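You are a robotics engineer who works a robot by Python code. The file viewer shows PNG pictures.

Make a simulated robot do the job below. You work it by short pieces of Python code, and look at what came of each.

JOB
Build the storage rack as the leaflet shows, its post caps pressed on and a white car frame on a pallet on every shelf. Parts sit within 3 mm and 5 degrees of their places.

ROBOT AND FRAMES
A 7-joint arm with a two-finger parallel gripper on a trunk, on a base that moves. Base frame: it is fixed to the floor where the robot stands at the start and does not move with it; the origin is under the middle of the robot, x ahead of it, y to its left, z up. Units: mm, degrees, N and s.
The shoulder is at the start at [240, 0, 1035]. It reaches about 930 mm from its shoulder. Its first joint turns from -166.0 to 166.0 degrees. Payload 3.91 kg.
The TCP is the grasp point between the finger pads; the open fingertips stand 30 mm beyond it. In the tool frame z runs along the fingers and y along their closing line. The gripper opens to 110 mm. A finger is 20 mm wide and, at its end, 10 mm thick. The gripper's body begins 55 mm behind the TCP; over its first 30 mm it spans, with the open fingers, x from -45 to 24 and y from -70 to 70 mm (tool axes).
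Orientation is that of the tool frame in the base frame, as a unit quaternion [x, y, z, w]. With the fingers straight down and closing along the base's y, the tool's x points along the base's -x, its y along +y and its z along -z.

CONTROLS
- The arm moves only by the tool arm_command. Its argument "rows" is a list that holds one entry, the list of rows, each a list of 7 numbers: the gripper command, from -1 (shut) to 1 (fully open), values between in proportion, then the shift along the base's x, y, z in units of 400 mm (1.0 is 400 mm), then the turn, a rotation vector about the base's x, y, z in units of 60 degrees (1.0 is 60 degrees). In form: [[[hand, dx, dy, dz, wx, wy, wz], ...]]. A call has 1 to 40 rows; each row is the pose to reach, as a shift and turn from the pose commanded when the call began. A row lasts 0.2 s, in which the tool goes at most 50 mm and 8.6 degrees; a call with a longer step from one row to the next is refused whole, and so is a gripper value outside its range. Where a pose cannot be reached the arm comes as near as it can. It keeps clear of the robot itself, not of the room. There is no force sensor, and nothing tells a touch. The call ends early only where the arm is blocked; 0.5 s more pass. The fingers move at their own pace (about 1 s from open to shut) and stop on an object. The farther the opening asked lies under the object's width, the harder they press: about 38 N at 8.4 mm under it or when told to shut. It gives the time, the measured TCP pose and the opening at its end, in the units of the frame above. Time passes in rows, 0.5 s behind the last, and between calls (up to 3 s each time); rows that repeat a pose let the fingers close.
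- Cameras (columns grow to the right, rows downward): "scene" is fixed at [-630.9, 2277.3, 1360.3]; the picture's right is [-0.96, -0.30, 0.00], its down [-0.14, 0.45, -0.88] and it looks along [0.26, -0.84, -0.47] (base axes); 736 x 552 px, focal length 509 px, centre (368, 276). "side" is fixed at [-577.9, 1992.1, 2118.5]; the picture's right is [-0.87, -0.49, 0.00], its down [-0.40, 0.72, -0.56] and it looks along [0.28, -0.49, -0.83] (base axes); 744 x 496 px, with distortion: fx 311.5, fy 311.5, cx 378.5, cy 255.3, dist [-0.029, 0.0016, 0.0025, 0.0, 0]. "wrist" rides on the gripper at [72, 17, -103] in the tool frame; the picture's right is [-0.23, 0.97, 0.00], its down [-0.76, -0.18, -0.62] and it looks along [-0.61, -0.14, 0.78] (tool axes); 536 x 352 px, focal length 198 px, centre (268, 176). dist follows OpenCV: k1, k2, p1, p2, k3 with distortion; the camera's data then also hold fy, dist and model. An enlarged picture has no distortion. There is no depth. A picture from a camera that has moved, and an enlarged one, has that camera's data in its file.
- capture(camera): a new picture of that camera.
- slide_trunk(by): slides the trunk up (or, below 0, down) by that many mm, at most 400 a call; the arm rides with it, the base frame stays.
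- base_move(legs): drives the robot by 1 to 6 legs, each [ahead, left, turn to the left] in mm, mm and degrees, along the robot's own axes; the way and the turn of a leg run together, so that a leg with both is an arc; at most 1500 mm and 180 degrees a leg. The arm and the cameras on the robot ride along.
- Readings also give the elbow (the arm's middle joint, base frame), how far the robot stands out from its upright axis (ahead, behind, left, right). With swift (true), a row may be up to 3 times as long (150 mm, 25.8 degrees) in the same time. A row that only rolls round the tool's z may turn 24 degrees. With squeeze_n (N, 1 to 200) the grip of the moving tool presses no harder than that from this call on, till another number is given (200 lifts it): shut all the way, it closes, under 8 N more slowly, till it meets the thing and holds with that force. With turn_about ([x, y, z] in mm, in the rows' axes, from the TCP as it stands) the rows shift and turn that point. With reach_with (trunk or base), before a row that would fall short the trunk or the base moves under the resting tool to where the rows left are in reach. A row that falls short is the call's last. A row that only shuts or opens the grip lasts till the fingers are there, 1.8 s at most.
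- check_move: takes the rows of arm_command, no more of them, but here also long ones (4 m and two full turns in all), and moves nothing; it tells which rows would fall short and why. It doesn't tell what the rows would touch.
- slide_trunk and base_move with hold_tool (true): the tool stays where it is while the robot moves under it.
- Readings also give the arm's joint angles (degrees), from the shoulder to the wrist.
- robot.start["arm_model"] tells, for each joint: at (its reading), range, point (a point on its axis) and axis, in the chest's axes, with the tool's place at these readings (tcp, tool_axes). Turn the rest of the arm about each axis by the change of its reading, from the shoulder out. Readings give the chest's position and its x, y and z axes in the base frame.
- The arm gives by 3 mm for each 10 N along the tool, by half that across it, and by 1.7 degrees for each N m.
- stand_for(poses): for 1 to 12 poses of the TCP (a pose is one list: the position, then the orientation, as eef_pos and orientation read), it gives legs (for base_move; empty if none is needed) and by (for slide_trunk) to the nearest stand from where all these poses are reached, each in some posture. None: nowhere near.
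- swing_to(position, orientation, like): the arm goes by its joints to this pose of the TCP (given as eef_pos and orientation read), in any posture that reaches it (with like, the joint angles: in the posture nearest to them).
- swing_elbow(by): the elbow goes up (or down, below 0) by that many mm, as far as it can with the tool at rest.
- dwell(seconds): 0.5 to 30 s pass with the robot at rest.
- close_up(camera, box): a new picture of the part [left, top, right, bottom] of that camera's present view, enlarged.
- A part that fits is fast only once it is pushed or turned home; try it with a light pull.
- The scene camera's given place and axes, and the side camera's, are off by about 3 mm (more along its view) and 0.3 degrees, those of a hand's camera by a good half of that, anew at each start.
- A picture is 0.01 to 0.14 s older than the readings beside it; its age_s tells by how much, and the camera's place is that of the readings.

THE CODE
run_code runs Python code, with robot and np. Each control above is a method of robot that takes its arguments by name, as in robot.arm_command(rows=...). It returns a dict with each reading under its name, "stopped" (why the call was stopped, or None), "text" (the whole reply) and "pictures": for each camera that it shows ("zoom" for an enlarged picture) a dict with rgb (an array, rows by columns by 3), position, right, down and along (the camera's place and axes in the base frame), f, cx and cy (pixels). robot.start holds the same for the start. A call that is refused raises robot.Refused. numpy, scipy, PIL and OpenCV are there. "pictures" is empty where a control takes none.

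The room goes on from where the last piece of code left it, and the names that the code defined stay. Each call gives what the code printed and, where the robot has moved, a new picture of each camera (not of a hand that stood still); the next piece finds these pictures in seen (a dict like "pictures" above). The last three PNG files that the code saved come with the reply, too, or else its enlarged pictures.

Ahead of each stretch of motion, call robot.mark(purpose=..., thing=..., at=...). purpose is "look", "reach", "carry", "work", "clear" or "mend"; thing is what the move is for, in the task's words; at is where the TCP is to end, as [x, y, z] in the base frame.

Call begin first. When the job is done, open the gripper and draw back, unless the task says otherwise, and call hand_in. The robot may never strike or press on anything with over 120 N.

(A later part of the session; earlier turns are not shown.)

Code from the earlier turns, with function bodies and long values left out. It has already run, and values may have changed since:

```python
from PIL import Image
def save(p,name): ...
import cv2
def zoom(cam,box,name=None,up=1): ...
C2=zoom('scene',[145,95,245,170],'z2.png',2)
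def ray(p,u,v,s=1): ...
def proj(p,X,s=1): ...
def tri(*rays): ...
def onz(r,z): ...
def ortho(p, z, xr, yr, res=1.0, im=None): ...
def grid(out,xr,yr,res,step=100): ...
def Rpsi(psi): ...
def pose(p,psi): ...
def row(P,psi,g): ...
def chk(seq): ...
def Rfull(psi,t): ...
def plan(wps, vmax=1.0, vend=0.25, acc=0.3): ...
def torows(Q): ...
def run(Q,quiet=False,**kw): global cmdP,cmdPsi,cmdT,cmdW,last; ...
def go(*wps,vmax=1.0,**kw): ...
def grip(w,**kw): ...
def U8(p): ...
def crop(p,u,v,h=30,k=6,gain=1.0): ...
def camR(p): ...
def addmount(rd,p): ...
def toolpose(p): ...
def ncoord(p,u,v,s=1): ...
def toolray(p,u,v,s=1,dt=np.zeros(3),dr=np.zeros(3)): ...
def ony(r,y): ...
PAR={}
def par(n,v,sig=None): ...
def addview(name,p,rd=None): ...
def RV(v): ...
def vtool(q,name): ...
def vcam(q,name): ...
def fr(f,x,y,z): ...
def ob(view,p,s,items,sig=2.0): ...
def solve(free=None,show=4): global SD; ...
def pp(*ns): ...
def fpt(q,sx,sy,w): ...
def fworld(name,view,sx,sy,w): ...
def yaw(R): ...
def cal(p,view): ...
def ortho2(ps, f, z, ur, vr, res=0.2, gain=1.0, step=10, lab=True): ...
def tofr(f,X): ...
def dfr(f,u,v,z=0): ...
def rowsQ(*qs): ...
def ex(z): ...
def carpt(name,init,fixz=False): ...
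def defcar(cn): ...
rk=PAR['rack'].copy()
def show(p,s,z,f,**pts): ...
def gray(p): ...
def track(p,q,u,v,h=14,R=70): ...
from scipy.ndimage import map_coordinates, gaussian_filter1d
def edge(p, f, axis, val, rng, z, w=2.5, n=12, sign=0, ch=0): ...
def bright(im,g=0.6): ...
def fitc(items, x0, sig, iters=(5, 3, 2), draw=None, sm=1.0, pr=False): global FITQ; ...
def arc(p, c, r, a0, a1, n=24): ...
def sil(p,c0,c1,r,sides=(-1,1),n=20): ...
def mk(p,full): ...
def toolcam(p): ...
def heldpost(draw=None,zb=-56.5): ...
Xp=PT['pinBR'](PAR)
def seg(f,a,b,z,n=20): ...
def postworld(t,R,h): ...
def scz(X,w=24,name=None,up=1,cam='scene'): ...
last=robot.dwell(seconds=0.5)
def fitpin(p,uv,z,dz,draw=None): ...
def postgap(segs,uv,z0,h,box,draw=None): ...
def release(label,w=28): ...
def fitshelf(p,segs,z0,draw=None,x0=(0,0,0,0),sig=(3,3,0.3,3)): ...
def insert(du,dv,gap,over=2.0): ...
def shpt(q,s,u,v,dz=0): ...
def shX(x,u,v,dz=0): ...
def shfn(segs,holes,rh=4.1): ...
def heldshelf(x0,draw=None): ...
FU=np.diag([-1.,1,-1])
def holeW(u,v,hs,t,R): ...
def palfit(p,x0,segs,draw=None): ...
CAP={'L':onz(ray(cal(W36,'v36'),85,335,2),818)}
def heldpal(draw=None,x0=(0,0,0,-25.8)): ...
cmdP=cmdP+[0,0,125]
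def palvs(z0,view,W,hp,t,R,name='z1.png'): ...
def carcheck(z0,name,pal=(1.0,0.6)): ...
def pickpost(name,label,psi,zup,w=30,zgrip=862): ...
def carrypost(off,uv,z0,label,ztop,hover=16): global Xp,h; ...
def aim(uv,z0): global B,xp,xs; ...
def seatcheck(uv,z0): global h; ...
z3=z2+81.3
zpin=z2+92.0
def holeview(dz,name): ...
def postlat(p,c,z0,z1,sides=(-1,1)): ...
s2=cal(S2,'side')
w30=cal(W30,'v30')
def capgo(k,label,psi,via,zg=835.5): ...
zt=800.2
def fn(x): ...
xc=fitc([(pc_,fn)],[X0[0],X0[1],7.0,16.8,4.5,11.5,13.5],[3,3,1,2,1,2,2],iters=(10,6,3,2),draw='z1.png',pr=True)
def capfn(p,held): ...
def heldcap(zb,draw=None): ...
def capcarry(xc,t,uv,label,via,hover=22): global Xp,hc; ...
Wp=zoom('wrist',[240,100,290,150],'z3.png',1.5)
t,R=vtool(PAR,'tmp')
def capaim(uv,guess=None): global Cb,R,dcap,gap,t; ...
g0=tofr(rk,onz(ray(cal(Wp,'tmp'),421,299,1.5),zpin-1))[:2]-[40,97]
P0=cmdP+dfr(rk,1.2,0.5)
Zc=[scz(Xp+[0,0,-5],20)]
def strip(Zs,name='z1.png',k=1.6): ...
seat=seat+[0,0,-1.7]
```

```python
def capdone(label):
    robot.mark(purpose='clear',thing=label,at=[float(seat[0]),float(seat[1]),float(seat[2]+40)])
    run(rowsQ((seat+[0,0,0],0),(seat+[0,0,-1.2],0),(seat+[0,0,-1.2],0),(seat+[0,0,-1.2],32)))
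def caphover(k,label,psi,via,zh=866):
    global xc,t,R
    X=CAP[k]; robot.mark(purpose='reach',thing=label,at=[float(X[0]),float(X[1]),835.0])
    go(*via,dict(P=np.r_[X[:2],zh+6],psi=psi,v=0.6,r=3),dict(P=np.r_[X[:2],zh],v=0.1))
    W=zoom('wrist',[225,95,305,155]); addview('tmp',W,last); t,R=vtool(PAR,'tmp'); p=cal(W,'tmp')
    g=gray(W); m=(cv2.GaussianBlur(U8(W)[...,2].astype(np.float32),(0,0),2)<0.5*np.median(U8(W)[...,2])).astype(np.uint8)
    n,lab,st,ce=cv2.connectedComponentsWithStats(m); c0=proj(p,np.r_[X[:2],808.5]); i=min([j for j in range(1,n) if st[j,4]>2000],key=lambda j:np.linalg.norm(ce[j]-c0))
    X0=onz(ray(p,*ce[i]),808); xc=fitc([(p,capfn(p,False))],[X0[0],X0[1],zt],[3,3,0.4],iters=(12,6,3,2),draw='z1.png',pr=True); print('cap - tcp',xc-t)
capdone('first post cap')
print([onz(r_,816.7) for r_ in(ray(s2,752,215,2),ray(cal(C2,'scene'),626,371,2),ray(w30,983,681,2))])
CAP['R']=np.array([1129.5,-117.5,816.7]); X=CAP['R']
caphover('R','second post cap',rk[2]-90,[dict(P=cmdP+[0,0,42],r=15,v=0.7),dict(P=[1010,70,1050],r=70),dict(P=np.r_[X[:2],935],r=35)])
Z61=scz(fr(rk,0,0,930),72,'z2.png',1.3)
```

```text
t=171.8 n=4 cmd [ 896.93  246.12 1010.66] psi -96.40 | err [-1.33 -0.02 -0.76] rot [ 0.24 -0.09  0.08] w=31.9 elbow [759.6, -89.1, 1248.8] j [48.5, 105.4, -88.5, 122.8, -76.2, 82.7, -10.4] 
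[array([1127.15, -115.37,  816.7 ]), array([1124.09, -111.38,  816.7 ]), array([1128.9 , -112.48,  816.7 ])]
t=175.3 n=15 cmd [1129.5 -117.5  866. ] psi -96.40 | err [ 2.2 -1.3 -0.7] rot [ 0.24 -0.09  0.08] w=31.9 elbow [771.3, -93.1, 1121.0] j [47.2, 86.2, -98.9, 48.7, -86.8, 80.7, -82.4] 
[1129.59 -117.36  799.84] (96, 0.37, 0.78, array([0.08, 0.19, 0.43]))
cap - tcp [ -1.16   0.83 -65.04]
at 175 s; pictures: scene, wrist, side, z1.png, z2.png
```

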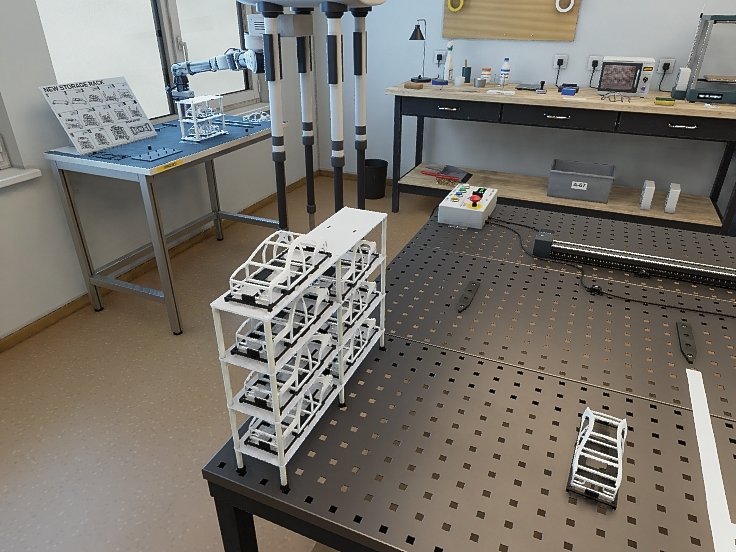

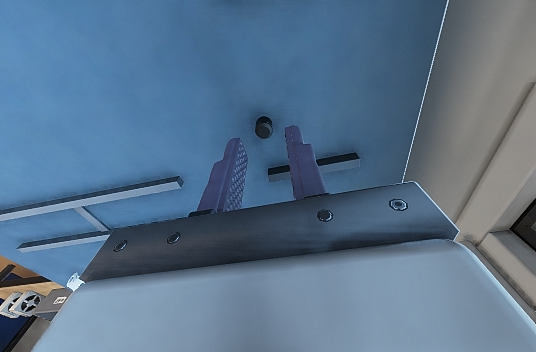

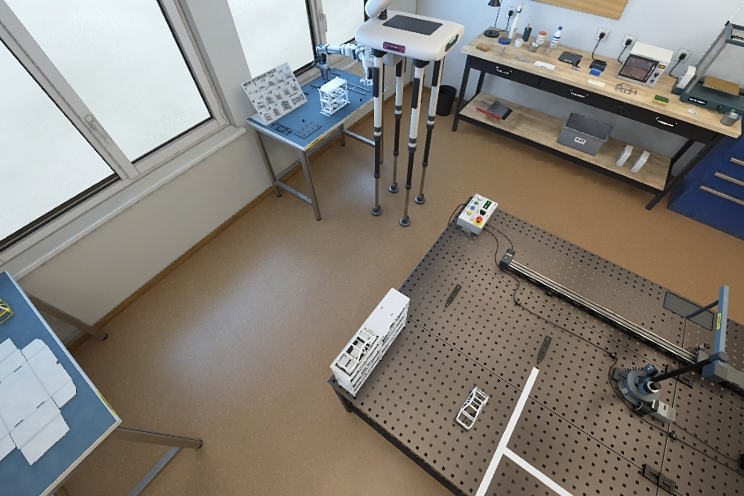

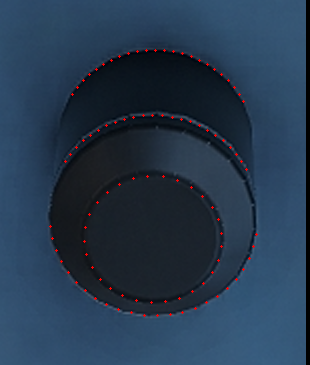

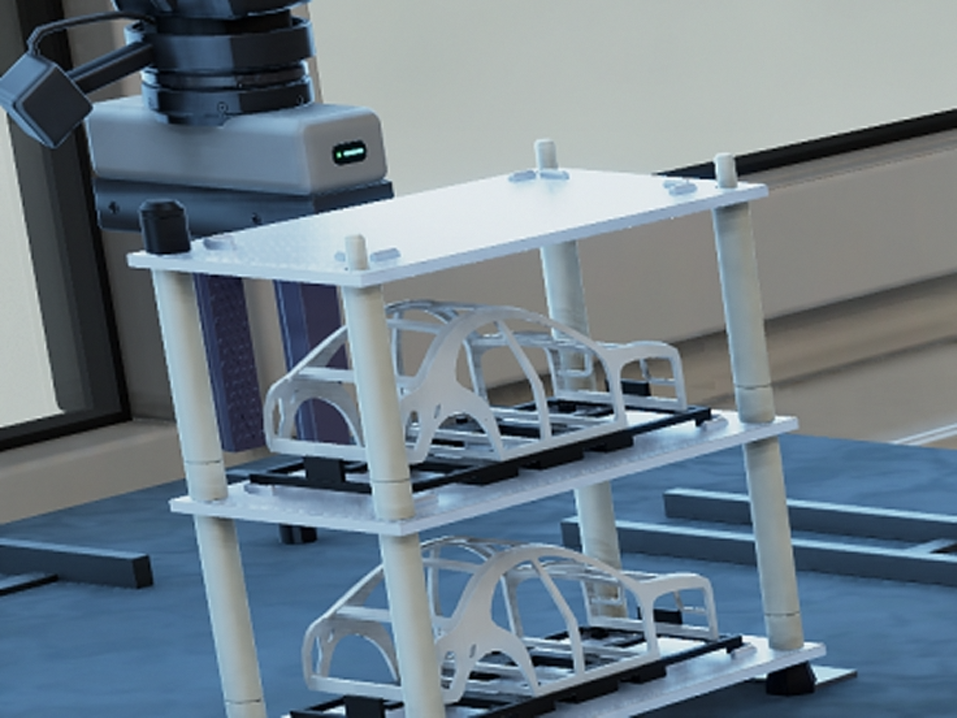

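```python
def capcarry(uv,label,via,hover=23,pre=()):
    global hc,Xp
    d=np.r_[xc[:2]-t[:2],xc[2]+34.6-t[2]]; P0=cmdP+d
    go(dict(P=P0+[0,0,14],v=0.35,r=4),dict(P=P0+[0,0,4],v=0.25,r=1),dict(P=P0,v=0.1))
    grip(0,squeeze_n=38); assert 12.5<last['gripper_width']<15.6
    hc=heldcap(-34.6); assert FITQ[2]>0.65
    Xp=fr(rk,uv[0],uv[1],zpin); err=np.array([-0.6,-0.4,-0.8]); hov=Xp+dfr(rk,-hc[1],hc[0],hover-hc[2])-err
    robot.mark(purpose='carry',thing=label,at=[float(Xp[0]),float(Xp[1]),float(z3-hc[2])])
    go(*via,dict(P=np.r_[hov[:2],1070],psi=rk[2]-90,r=18),dict(P=hov+[0,0,5],v=0.4,r=2),dict(P=hov,v=0.06))
    hc=heldcap(hc[2])
def pinguess(uv):
    W=zoom('wrist',[245,108,285,138]); addview('tmp',W,last); p=cal(W,'tmp'); g=cv2.GaussianBlur(gray(W),(0,0),1.5); best=[]
    gx=cv2.Sobel(g,cv2.CV_32F,1,0); gy=cv2.Sobel(g,cv2.CV_32F,0,1)
    for a in np.arange(-3,3.01,0.2):
        for b in np.arange(-3,3.01,0.2):
            c=lambda z:fr(rk,uv[0]+a,uv[1]+b,zpin+z); s=0
            for L in [arc(p,c(0),2.35,-180,180,24),arc(p,c(-1.6),3.45,100,260,12)]+sil(p,c(-8),c(-3),3.5,n=6):
                q=proj(p,L); tt=np.gradient(q,axis=0); tt/=np.linalg.norm(tt,axis=1)[:,None]; co=[q[:,1]-.5,q[:,0]-.5]
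                s+=np.minimum(np.abs(map_coordinates(gx,co,order=1)*tt[:,1]-map_coordinates(gy,co,order=1)*tt[:,0]),14).sum()
            best.append((s,a,b))
    return list(max(best)[1:])
capcarry((40,-97),'second post cap',[dict(P=np.r_[xc[:2],900],r=40),dict(P=[990,-25,1060],r=55)])
g0=pinguess((40,-97)); print(g0); Z=capaim((40,-97),g0)
```

```text
t=176.4 n=3 cmd [1128.34 -116.67  835.56] psi -96.40 | err [-0.94 -1.53 -1.16] rot [ 0.24 -0.09  0.08] w=31.9 elbow [773.7, -88.9, 1110.5] j [46.8, 83.8, -99.9, 47.7, -87.7, 78.5, -82.9] 
t=177.1 n=1 cmd [1128.34 -116.67  835.56] psi -96.40 | err [-0.94 -1.43 -1.16] rot [ 0.24 -0.09  0.08] w=13.8 elbow [772.0, -89.7, 1109.1] j [46.8, 83.8, -99.9, 47.7, -87.7, 78.5, -82.8] 
[ -0.29  -0.14 -34.96] (76, 0.28, 0.89, array([0.15, 0.05, 0.28]))
t=180.0 n=13 cmd [ 874.32   52.42 1047.36] psi -96.40 | err [-0.82 -0.32 -1.76] rot [ 0.16 -0.01  0.16] w=13.8 elbow [601.5, -185.9, 1252.2] j [79.6, 104.8, -81.5, 125.3, -73.0, 88.0, -37.4] 
[ -0.34  -0.12 -34.92] (70, 0.29, 0.79, array([0.09, 0.04, 0.16]))
[np.float64(2.6645352591003757e-15), np.float64(-0.1999999999999975)]
scene [-0.11 -0.14] (20, 0.25, 0.9) [-0.    0.38] (14, 0.05, 1.0) gap 22.96 pin [-0.14 -0.48] (43, 0.23, 0.7) pin-cap [-0.43 -0.21]
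at 180 s; pictures: scene, wrist, side, z1.png
```

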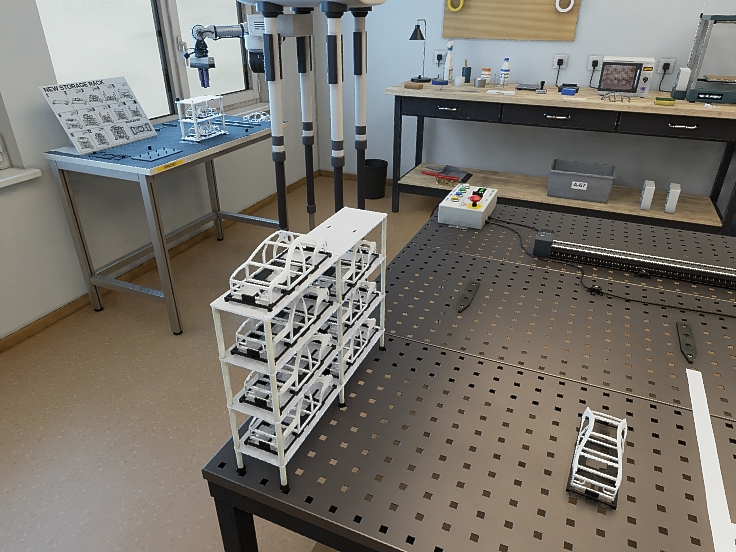

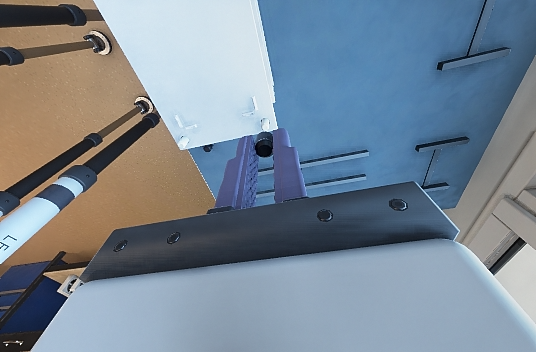

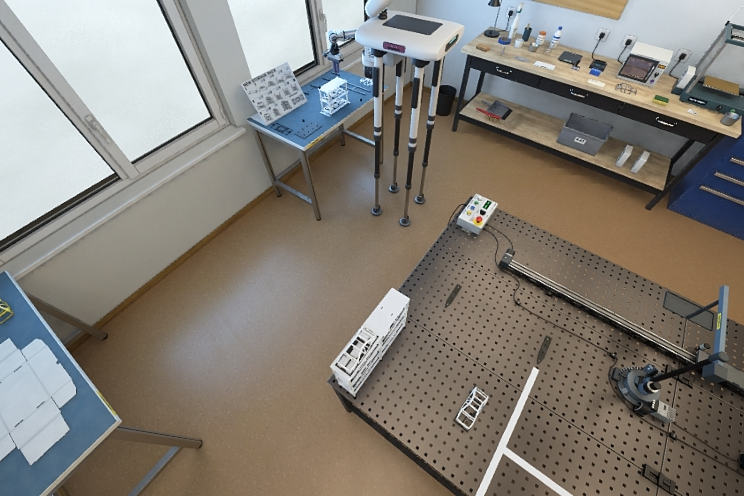

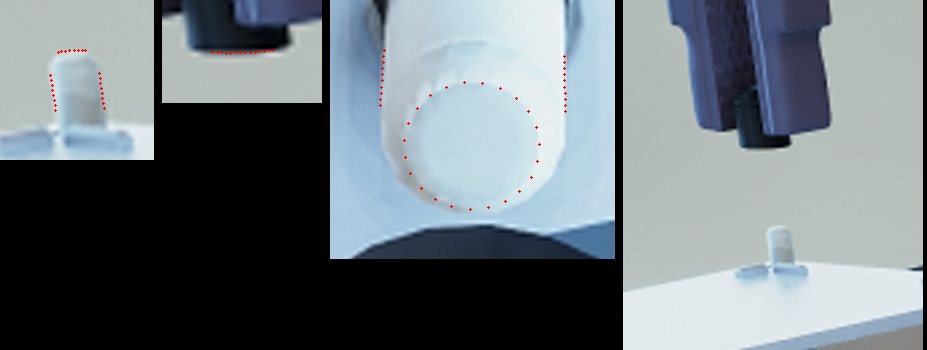

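```python
def cappress(du,dv,label):
    global seat,Zc
    P0=cmdP+dfr(rk,du,dv); seat=P0+[0,0,-(gap+10.7+1.3)]
    go(dict(P=P0+[0,0,-14],v=0.25,r=2),dict(P=seat+[0,0,1.5],v=0.09))
    Zc=[scz(Xp+[0,0,-5],20)]
    assert last['eef_pos'][2]<z3-hc[2]+4.5
    robot.mark(purpose='work',thing=label,at=[float(Xp[0]),float(Xp[1]),float(z3-hc[2])])
    go(dict(P=seat+[0,0,-8],v=0.08)); Zc.append(scz(Xp+[0,0,-5],20))
    run(rowsQ((seat+[0,0,-4],0),(seat+[0,0,0],0),(seat+[0,0,2],0),(seat+[0,0,3.3],0),(seat+[0,0,3.3],0)))
    Zc.append(scz(Xp+[0,0,-5],20)); heldcap(hc[2]); strip(Zc,k=2.2)
cappress(-0.4,0,'second post cap')
X=CAP['N']; seqN=[(cmdP+[0,0,42],-96.4),([770,-55,1050],-66),([745,-50,885],-66),([724,-28,866],-66),([724,-28,835],-66),([724,-28,865],-66),([748,-52,895],-66),([765,-30,1060],-80),([794,61,1070],-96.4),([794,61,1005],-96.4)]
print(chk(seqN))
```

```text
t=181.5 n=6 cmd [ 873.92   52.46 1013.9 ] psi -96.40 | err [-0.82 -1.46 -0.8 ] rot [ 0.24 -0.09  0.08] w=13.8 elbow [602.1, -189.8, 1239.7] j [79.3, 102.8, -85.7, 126.6, -77.2, 85.6, -36.7] 
t=182.2 n=3 cmd [ 873.92   52.46 1004.4 ] psi -96.40 | err [-0.62 -1.26  7.8 ] rot [ 0.14 -0.33  0.24] w=13.8 elbow [601.6, -188.8, 1233.4] j [79.2, 102.6, -86.0, 126.7, -77.6, 85.3, -36.6] 
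t=183.3 n=5 cmd [ 873.92   52.46 1015.7 ] psi -96.40 | err [-1.92 -1.36 -0.1 ] rot [ 0.16 -0.01  0.24] w=13.8 elbow [601.9, -185.1, 1239.4] j [79.3, 102.9, -85.6, 126.7, -77.0, 85.6, -36.7] 
[ -0.34  -0.12 -34.88] (69, 0.32, 0.8, array([0.08, 0.05, 0.15]))
every row is in reach
at 183 s; pictures: scene, wrist, side, z1.png
```

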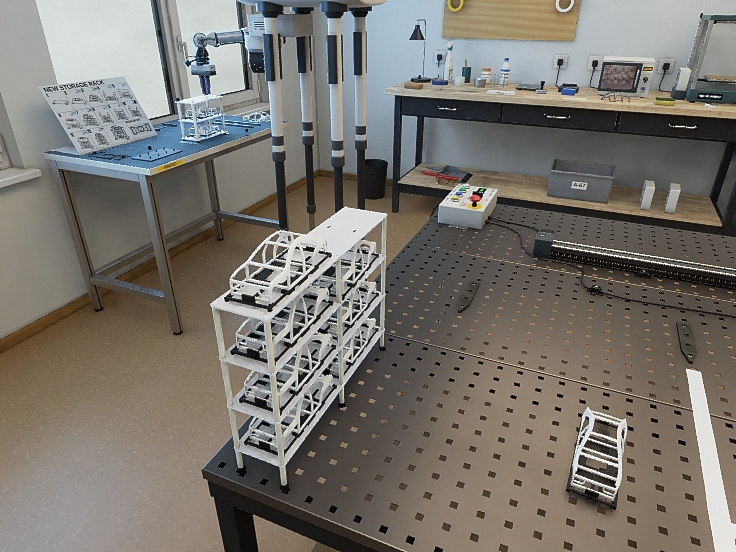

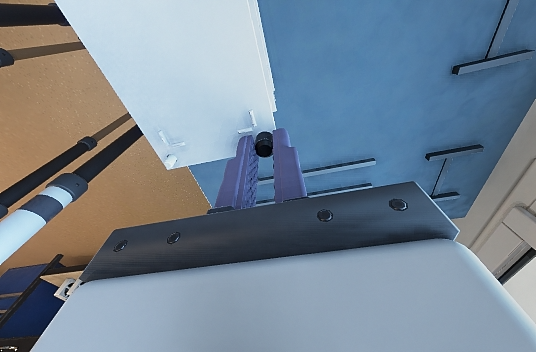

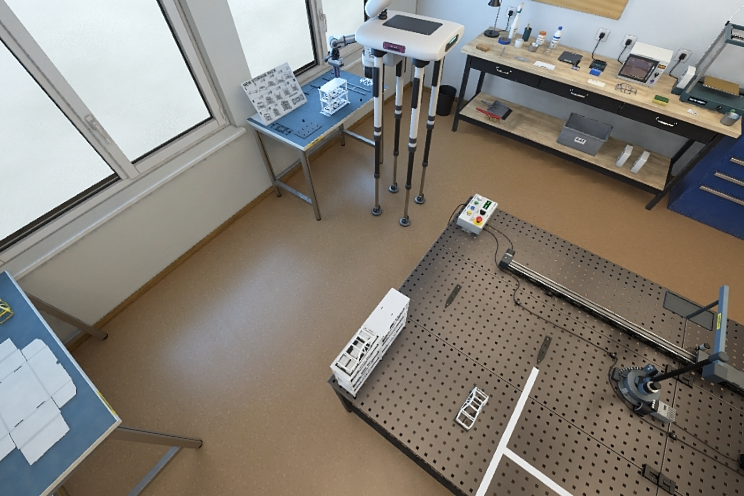

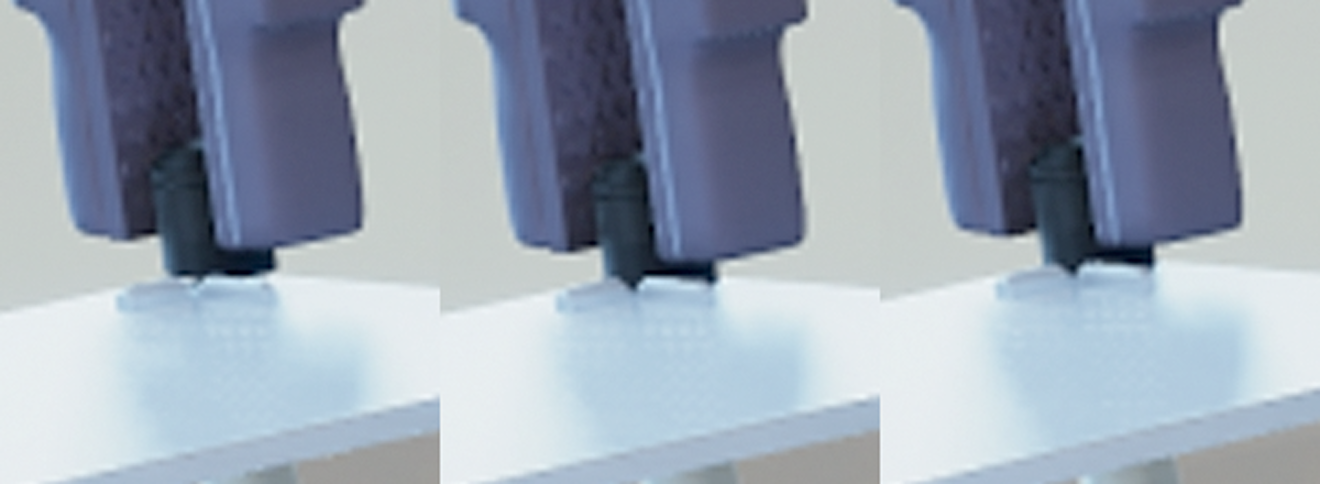

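```python
capdone('second post cap')
CAP['N']=np.array([722.5,-27,816.7])
caphover('N','third post cap',-66,[dict(P=cmdP+[0,0,42],r=15,v=0.7),dict(P=[770,-55,1050],psi=-68,r=45),dict(P=[745,-50,895],psi=-66,r=25)])
Z62=scz(fr(rk,0,-40,930),80,'z2.png',1.3)
```

```text
t=184.6 n=4 cmd [ 873.92   52.46 1011.2 ] psi -96.40 | err [-0.92 -1.26 -0.7 ] rot [ 0.16 -0.01  0.24] w=31.9 elbow [603.9, -190.8, 1237.7] j [79.3, 102.6, -86.1, 126.8, -77.6, 85.3, -36.6] 
t=187.4 n=11 cmd [722.5 -27.  866. ] psi -66.00 | err [ 0.5 -0.2 -1.4] rot [-0.1   0.06 -0.17] w=31.9 elbow [407.9, -196.8, 1119.5] j [110.7, 86.2, -106.2, 143.7, -105.5, 83.7, -79.7] 
[722.48 -27.71 799.21] (99, 0.33, 0.78, array([0.05, 0.19, 0.4 ]))
cap - tcp [ -0.19  -0.33 -65.75]
at 187 s; pictures: scene, wrist, side, z1.png, z2.png
```

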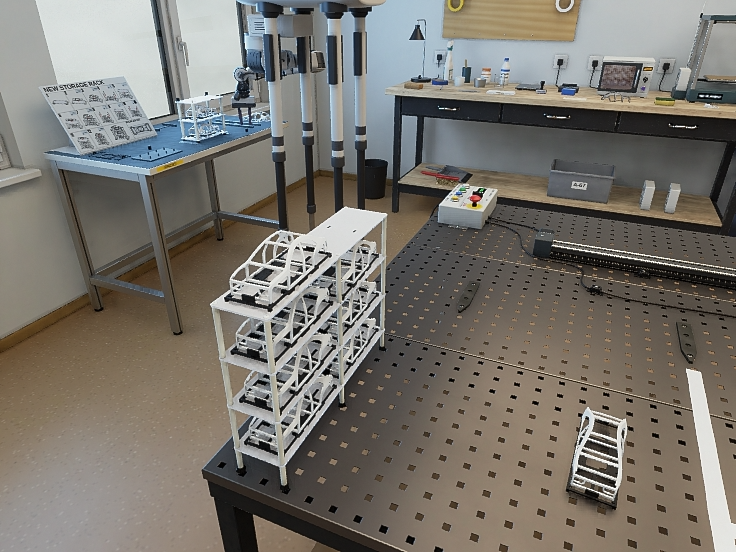

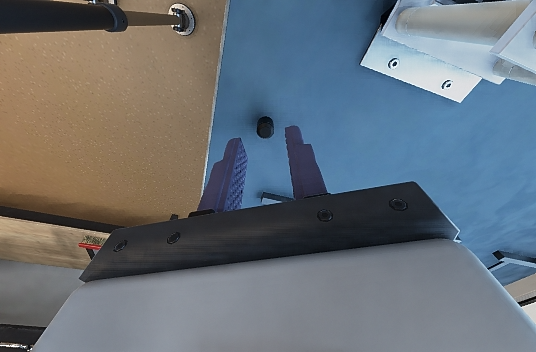

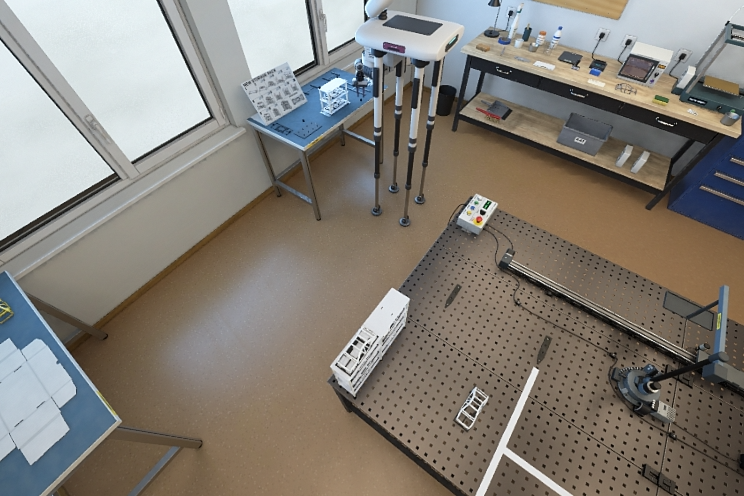

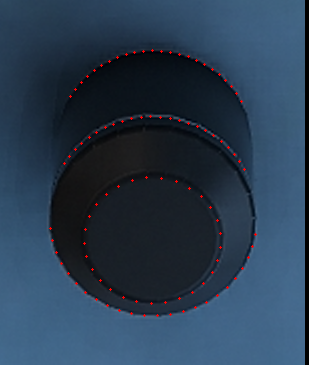

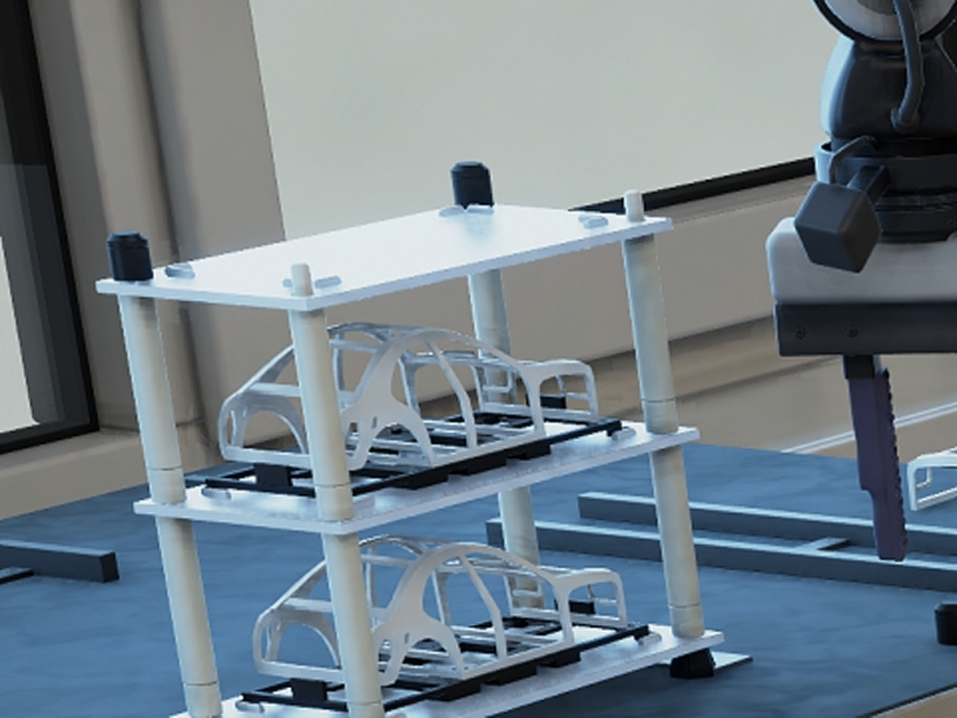

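```python
capcarry((-40,-97),'third post cap',[dict(P=[724,-29,862],r=12,v=0.6),dict(P=[748,-52,900],r=25),dict(P=[762,-32,1060],psi=-76,r=35)])
g0=pinguess((-40,-97)); print(g0); Z=capaim((-40,-97),g0)
```

```text
t=188.4 n=3 cmd [722.31 -27.33 834.85] psi -66.00 | err [-0.91  0.73 -1.65] rot [-0.1   0.06 -0.17] w=31.9 elbow [408.7, -194.5, 1104.8] j [110.7, 83.7, -111.9, 141.8, -111.3, 81.9, -80.1] 
t=189.4 n=1 cmd [722.31 -27.33 834.85] psi -66.00 | err [-1.01  0.83 -1.55] rot [-0.1   0.06  0.24] w=13.8 elbow [406.4, -196.6, 1105.0] j [110.7, 83.8, -111.9, 141.8, -111.3, 81.8, -80.6] 
[ -0.1   -0.04 -33.92] (79, 0.4, 0.77, array([0.15, 0.05, 0.27]))
t=192.2 n=11 cmd [ 794.73   61.54 1046.33] psi -96.40 | err [-0.13  0.26 -1.33] rot [-0.15  0.17  0.08] w=13.8 elbow [544.2, -193.1, 1263.7] j [89.4, 106.0, -77.2, 139.1, -70.0, 86.2, -33.1] 
[ -0.08  -0.04 -33.89] (77, 0.36, 0.75, array([0.08, 0.04, 0.15]))
[np.float64(-0.5999999999999979), np.float64(0.20000000000000284)]
scene [-0.18 -1.44] (22, 0.24, 0.86) [ 0.   -1.01] (14, 0.1, 1.0) gap 23.05 pin [-0.59  0.01] (38, 0.43, 0.79) pin-cap [-1.18 -0.49]
at 192 s; pictures: scene, wrist, side, z1.png
```

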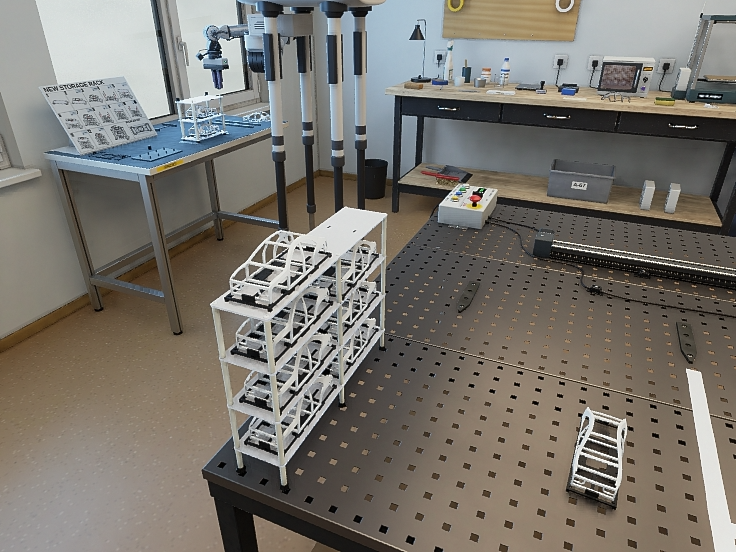

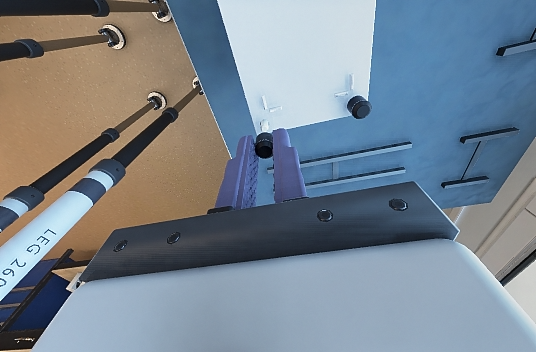

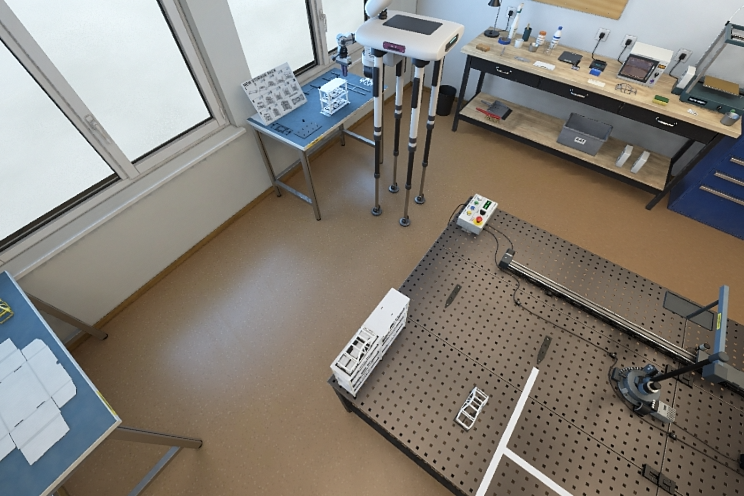

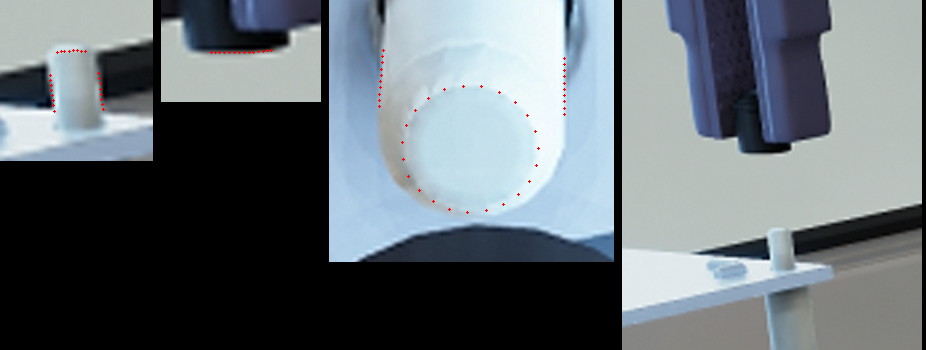

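```python
gap=21.9
cappress(-1.05,0.05,'third post cap')
```

```text
t=193.7 n=6 cmd [ 793.69   61.7  1013.93] psi -96.40 | err [-0.69 -0.4  -0.83] rot [-0.23  0.26 -0.08] w=13.8 elbow [545.4, -196.9, 1247.7] j [88.9, 104.4, -82.6, 140.7, -75.1, 83.8, -32.1] 
t=194.6 n=3 cmd [ 793.69   61.7  1004.43] psi -96.40 | err [-0.09 -0.    6.87] rot [-0.26 -0.23  0.08] w=13.8 elbow [544.5, -198.4, 1247.5] j [88.8, 104.2, -83.1, 140.8, -75.9, 83.5, -32.0] 
t=195.6 n=5 cmd [ 793.69   61.7  1015.73] psi -96.40 | err [-0.29 -0.7  -1.93] rot [-0.15  0.17  0.08] w=13.8 elbow [543.0, -199.6, 1250.2] j [89.0, 104.5, -82.2, 140.7, -74.8, 83.9, -32.1] 
[ -0.12  -0.04 -33.83] (79, 0.42, 0.7, array([0.09, 0.05, 0.17]))
at 196 s; pictures: scene, wrist, side, z1.png
```

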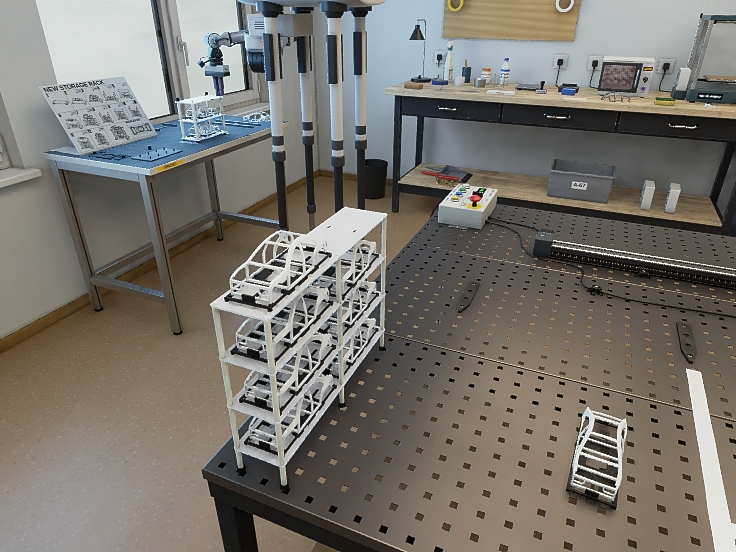

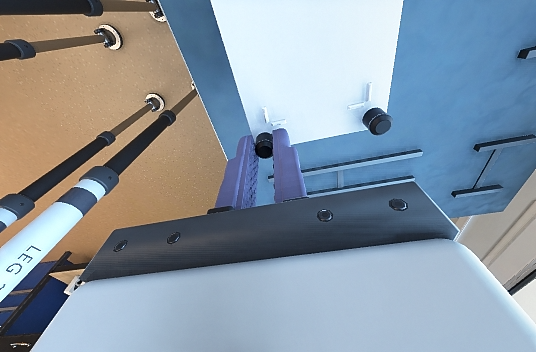

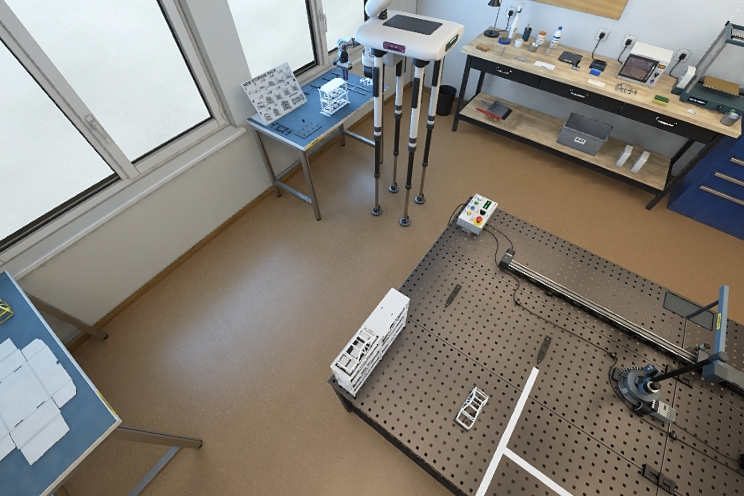

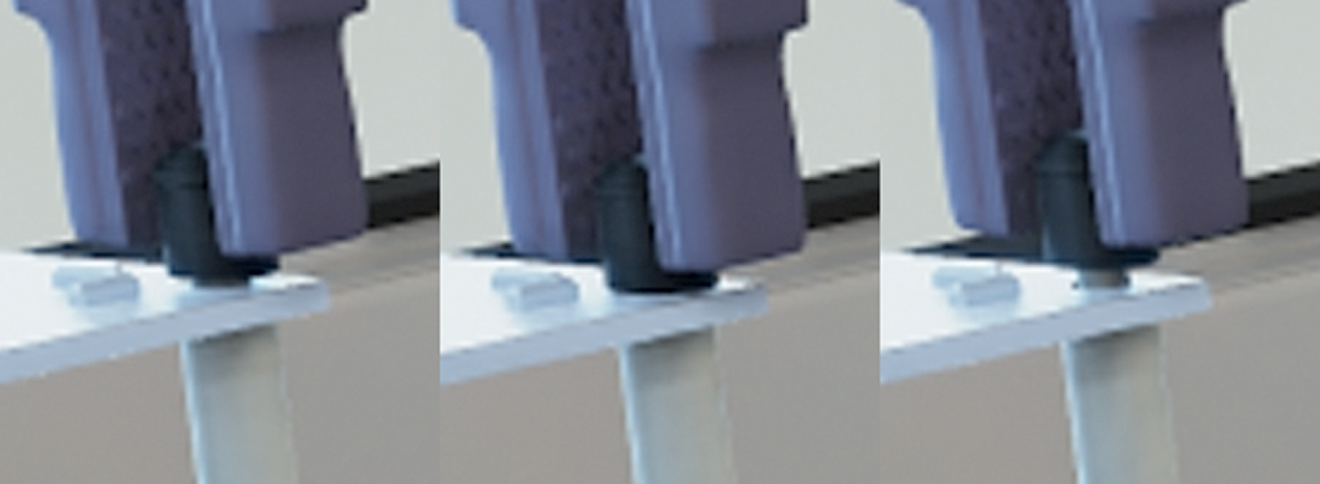

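```python
robot.mark(purpose='mend',thing='third post cap',at=[float(Xp[0]),float(Xp[1]),float(z3-hc[2])])
seat=seat+[0,0,-0.8]
go(dict(P=seat+[0,0,15],v=0.15))
Zc=[scz(Xp+[0,0,-5],20)]
go(dict(P=seat+[0,0,1.5],v=0.09))
assert last['eef_pos'][2]<z3-hc[2]+4.5
go(dict(P=seat+[0,0,-11.5],v=0.08)); Zc.append(scz(Xp+[0,0,-5],20))
run(rowsQ((seat+[0,0,-7],0),(seat+[0,0,-3],0),(seat+[0,0,0],0),(seat+[0,0,1.5],0),(seat+[0,0,2.6],0),(seat+[0,0,2.6],0)))
Zc.append(scz(Xp+[0,0,-5],20)); heldcap(hc[2]); strip(Zc,k=2.2)
```

```text
t=196.4 n=2 cmd [ 793.69   61.7  1026.63] psi -96.40 | err [-0.19 -1.3   0.77] rot [-0.15  0.17  0.08] w=13.8 elbow [541.3, -198.4, 1254.9] j [89.4, 105.1, -80.2, 140.2, -72.9, 84.8, -32.6] 
t=197.5 n=4 cmd [ 793.69   61.7  1013.13] psi -96.40 | err [-0.39 -1.   -0.73] rot [-0.15  0.17  0.08] w=13.8 elbow [541.8, -196.4, 1247.2] j [89.0, 104.3, -82.7, 140.7, -75.3, 83.8, -32.2] 
t=198.7 n=4 cmd [ 793.69   61.7  1000.13] psi -96.40 | err [-0.29 -0.6   7.67] rot [-0.25 -0.07  0.24] w=14.0 elbow [543.7, -197.8, 1248.4] j [88.8, 104.0, -83.6, 140.8, -76.4, 83.3, -32.0] 
t=200.0 n=6 cmd [ 793.69   61.7  1014.23] psi -96.40 | err [ 0.01 -0.8   1.37] rot [-0.14  0.33  0.08] w=13.7 elbow [543.4, -196.4, 1250.2] j [89.0, 104.5, -82.3, 140.6, -74.9, 83.9, -32.2] 
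[  1.51  -0.53 -33.84] (54, 0.31, 0.8, array([0.1 , 0.05, 0.18]))
at 200 s; pictures: scene, wrist, side, z1.png
```

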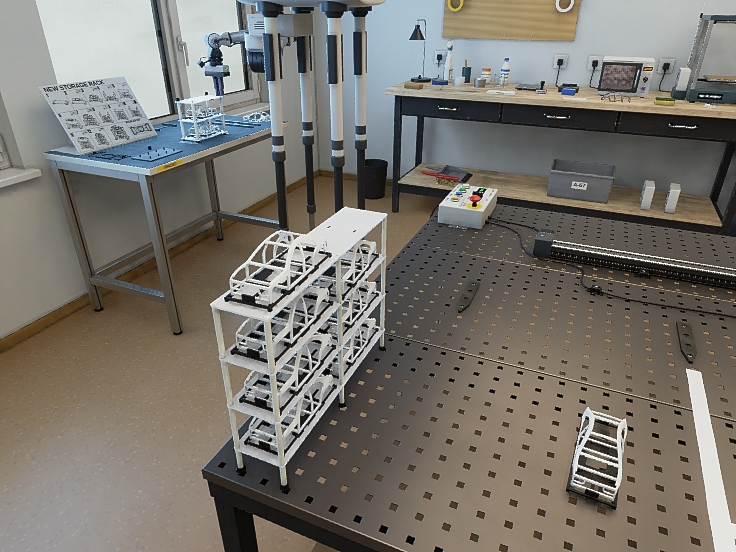

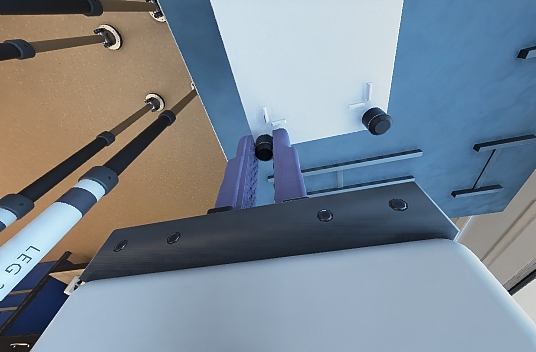

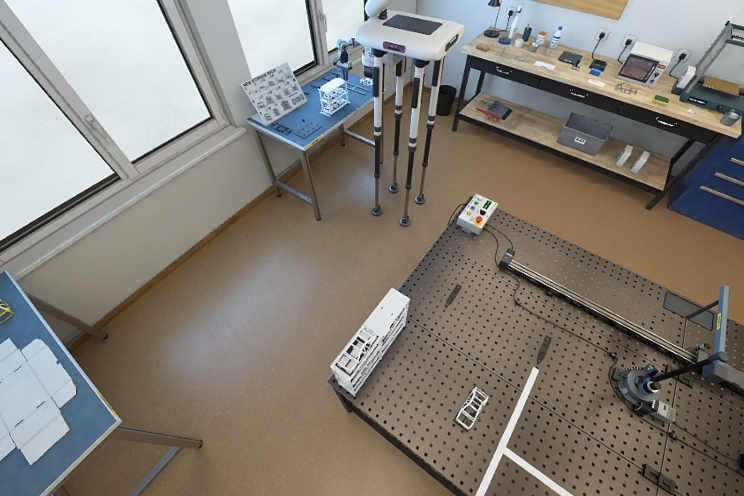

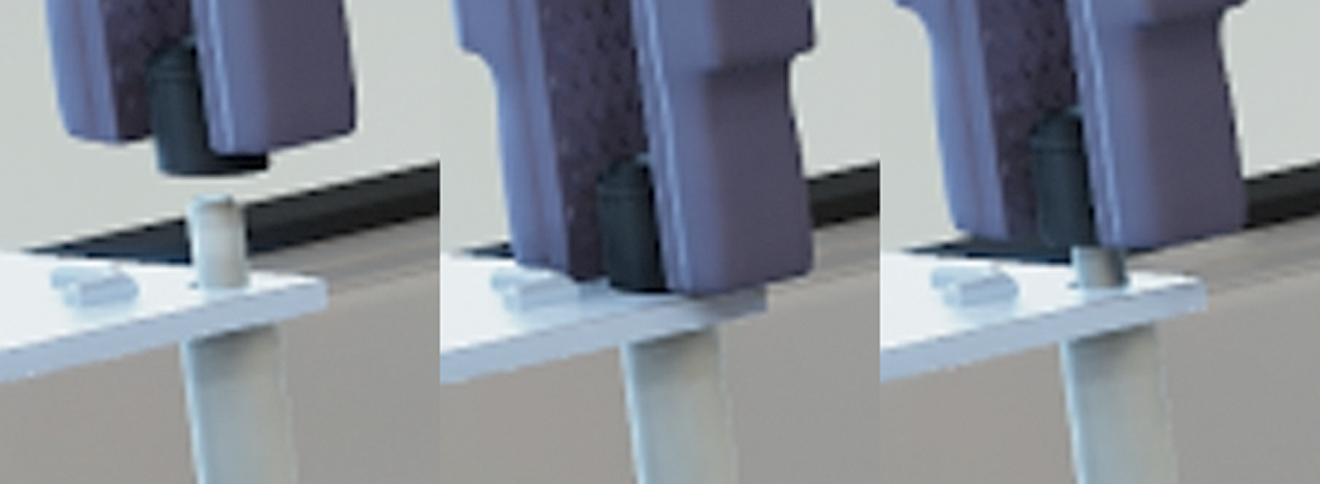

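```python
seat=np.r_[seat[:2],1008.3]
go(dict(P=seat+[0,0,15],v=0.15))
go(dict(P=seat+[0,0,1.5],v=0.09))
assert last['eef_pos'][2]<seat[2]+4
go(dict(P=seat+[0,0,-9],v=0.07)); Zc=[scz(Xp+[0,0,-5],20)]
run(rowsQ((seat+[0,0,-5],0),(seat+[0,0,-1.5],0)))
Zc.append(scz(Xp+[0,0,-5],20)); strip(Zc,k=2.2)
```

```text
t=201.0 n=2 cmd [ 793.69   61.7  1023.3 ] psi -96.40 | err [-1.39  0.3  -0.1 ] rot [-0.07  0.25  0.08] w=13.7 elbow [541.7, -196.3, 1251.2] j [89.2, 104.9, -80.9, 140.6, -73.5, 84.4, -32.2] 
t=202.1 n=4 cmd [ 793.69   61.7  1009.8 ] psi -96.40 | err [-1.59 -0.4  -1.8 ] rot [-0.14  0.33  0.08] w=13.7 elbow [545.0, -198.1, 1245.3] j [88.9, 104.2, -83.3, 141.0, -75.8, 83.4, -31.8] 
t=203.2 n=4 cmd [793.69  61.7  999.3 ] psi -96.40 | err [-0.39 -0.3   8.6 ] rot [-0.26 -0.23  0.24] w=13.8 elbow [542.9, -200.7, 1245.8] j [88.8, 104.1, -83.7, 141.0, -76.5, 83.1, -31.7] 
t=204.0 n=2 cmd [ 793.69   61.7  1006.8 ] psi -96.40 | err [ 0.01 -0.3   1.3 ] rot [-0.24  0.09  0.08] w=13.7 elbow [543.8, -198.7, 1245.5] j [88.8, 104.1, -83.4, 141.0, -76.1, 83.3, -31.8]
at 204 s; pictures: scene, wrist, side, z1.png
```

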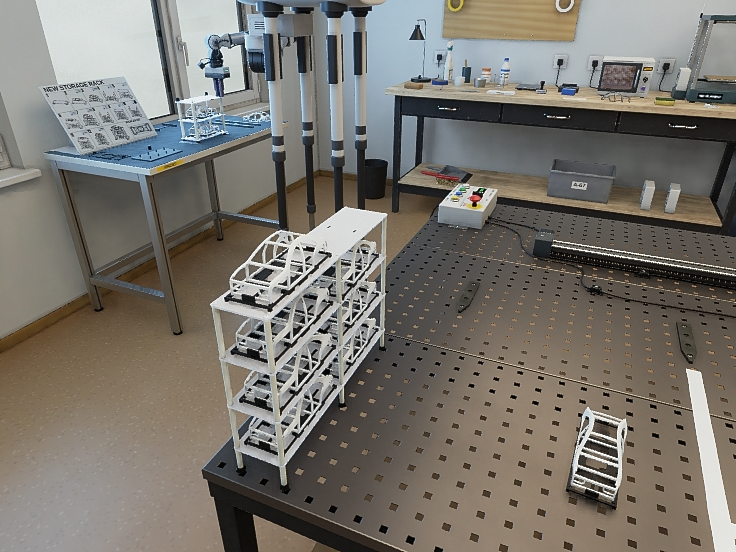

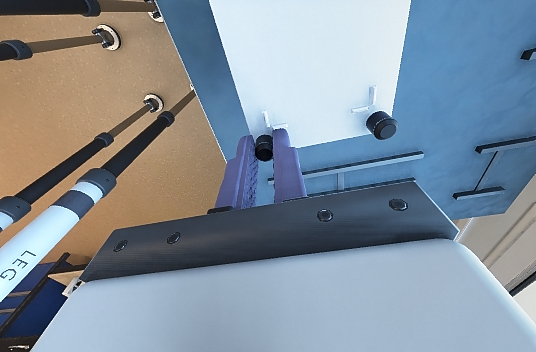

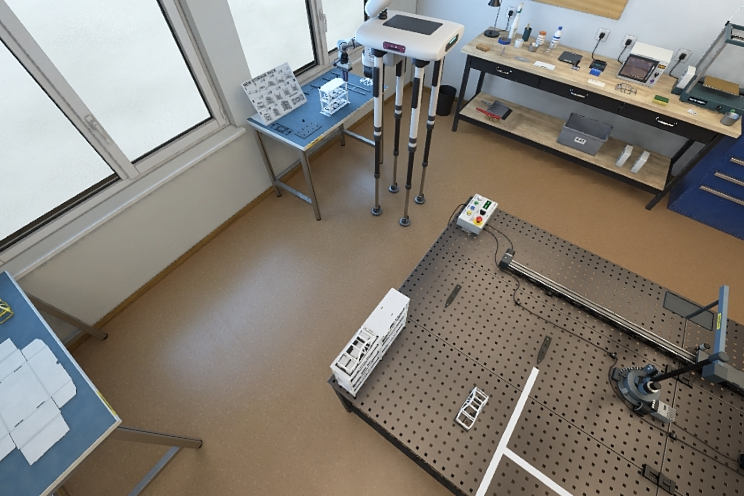

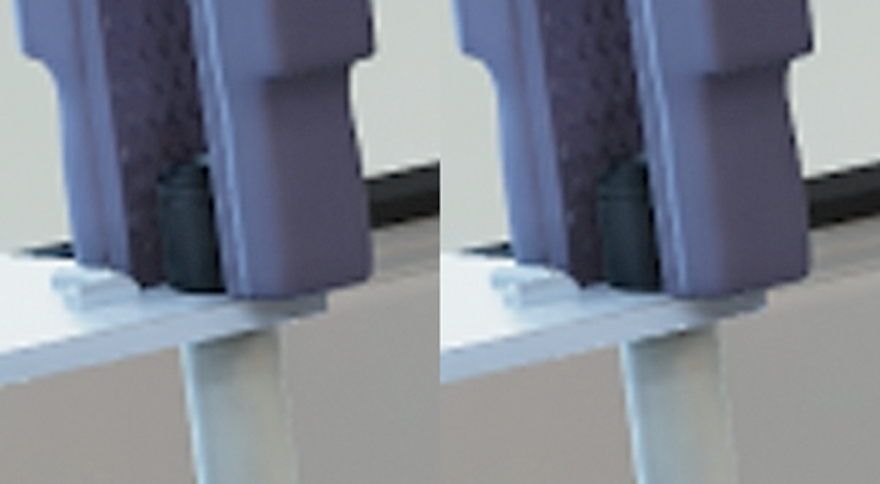

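```python
run(rowsQ(*[(seat+[0,0,d],0) for d in(-1.5,-1.5,-1.5,0,1.5,3,4.5,4.5)]),squeeze_n=3)
Zc.append(scz(Xp+[0,0,-5],20)); strip(Zc[1:],k=2.2)
```

```text
t=205.7 n=8 cmd [ 793.69   61.7  1012.8 ] psi -96.40 | err [-1.09 -0.5  -1.6 ] rot [-0.25 -0.07  0.08] w=14.4 elbow [545.6, -198.0, 1249.7] j [89.0, 104.4, -82.7, 141.0, -75.5, 83.5, -31.9]
at 206 s; pictures: scene, wrist, side, z1.png
```

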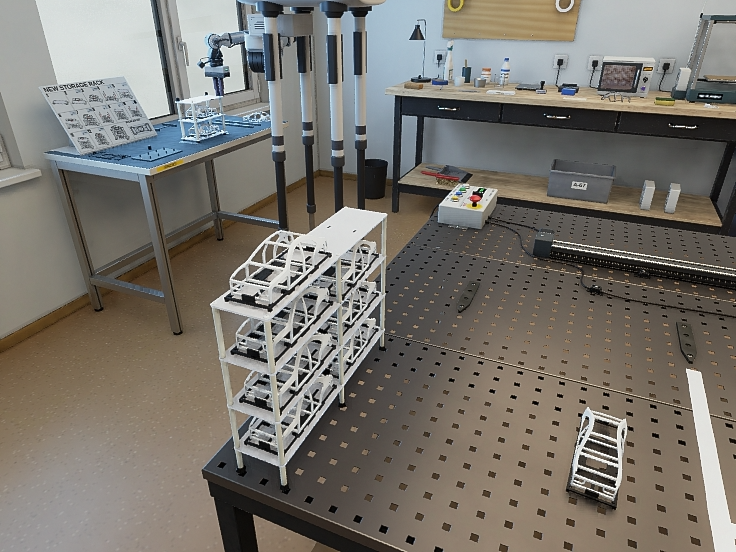

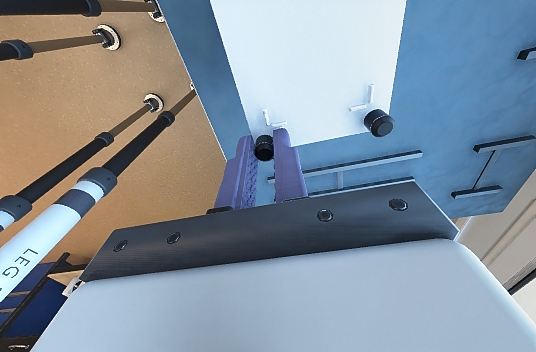

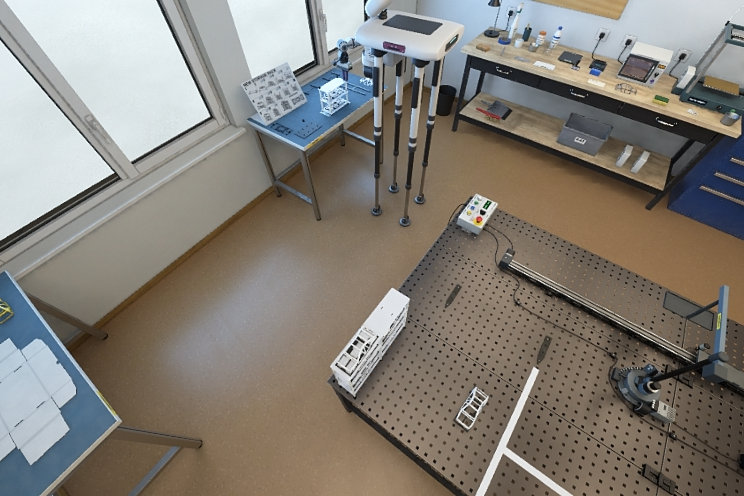

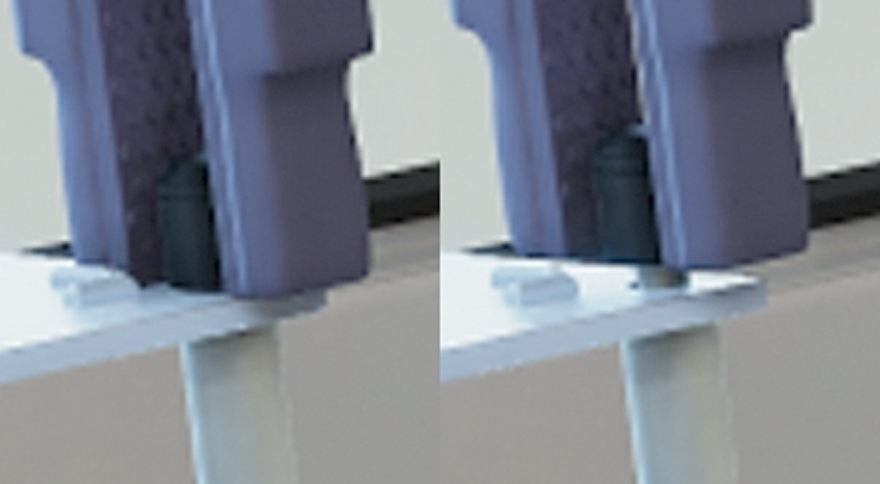

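```python
import inspect
Za=scz(Xp+[0,0,-3],24); Zb=scz(Xp+[0,0,-3],40,cam='side')
Zd=scz(fr(rk,40,-97,zpin-3),24); Ze=scz(fr(rk,40,97,zpin-3),24)
W=zoom('wrist',[215,95,315,170])
ims=[U8(Za),U8(Zd)]
Image.fromarray(np.vstack([np.hstack([U8(Za),U8(Zd)]),np.hstack([U8(Ze),cv2.resize(U8(W),(U8(Za).shape[1],U8(Za).shape[0]))])])).save('z1.png')
print(U8(Za).shape)
```

```text
(552, 736, 3)
at 206 s; pictures: z1.png
```

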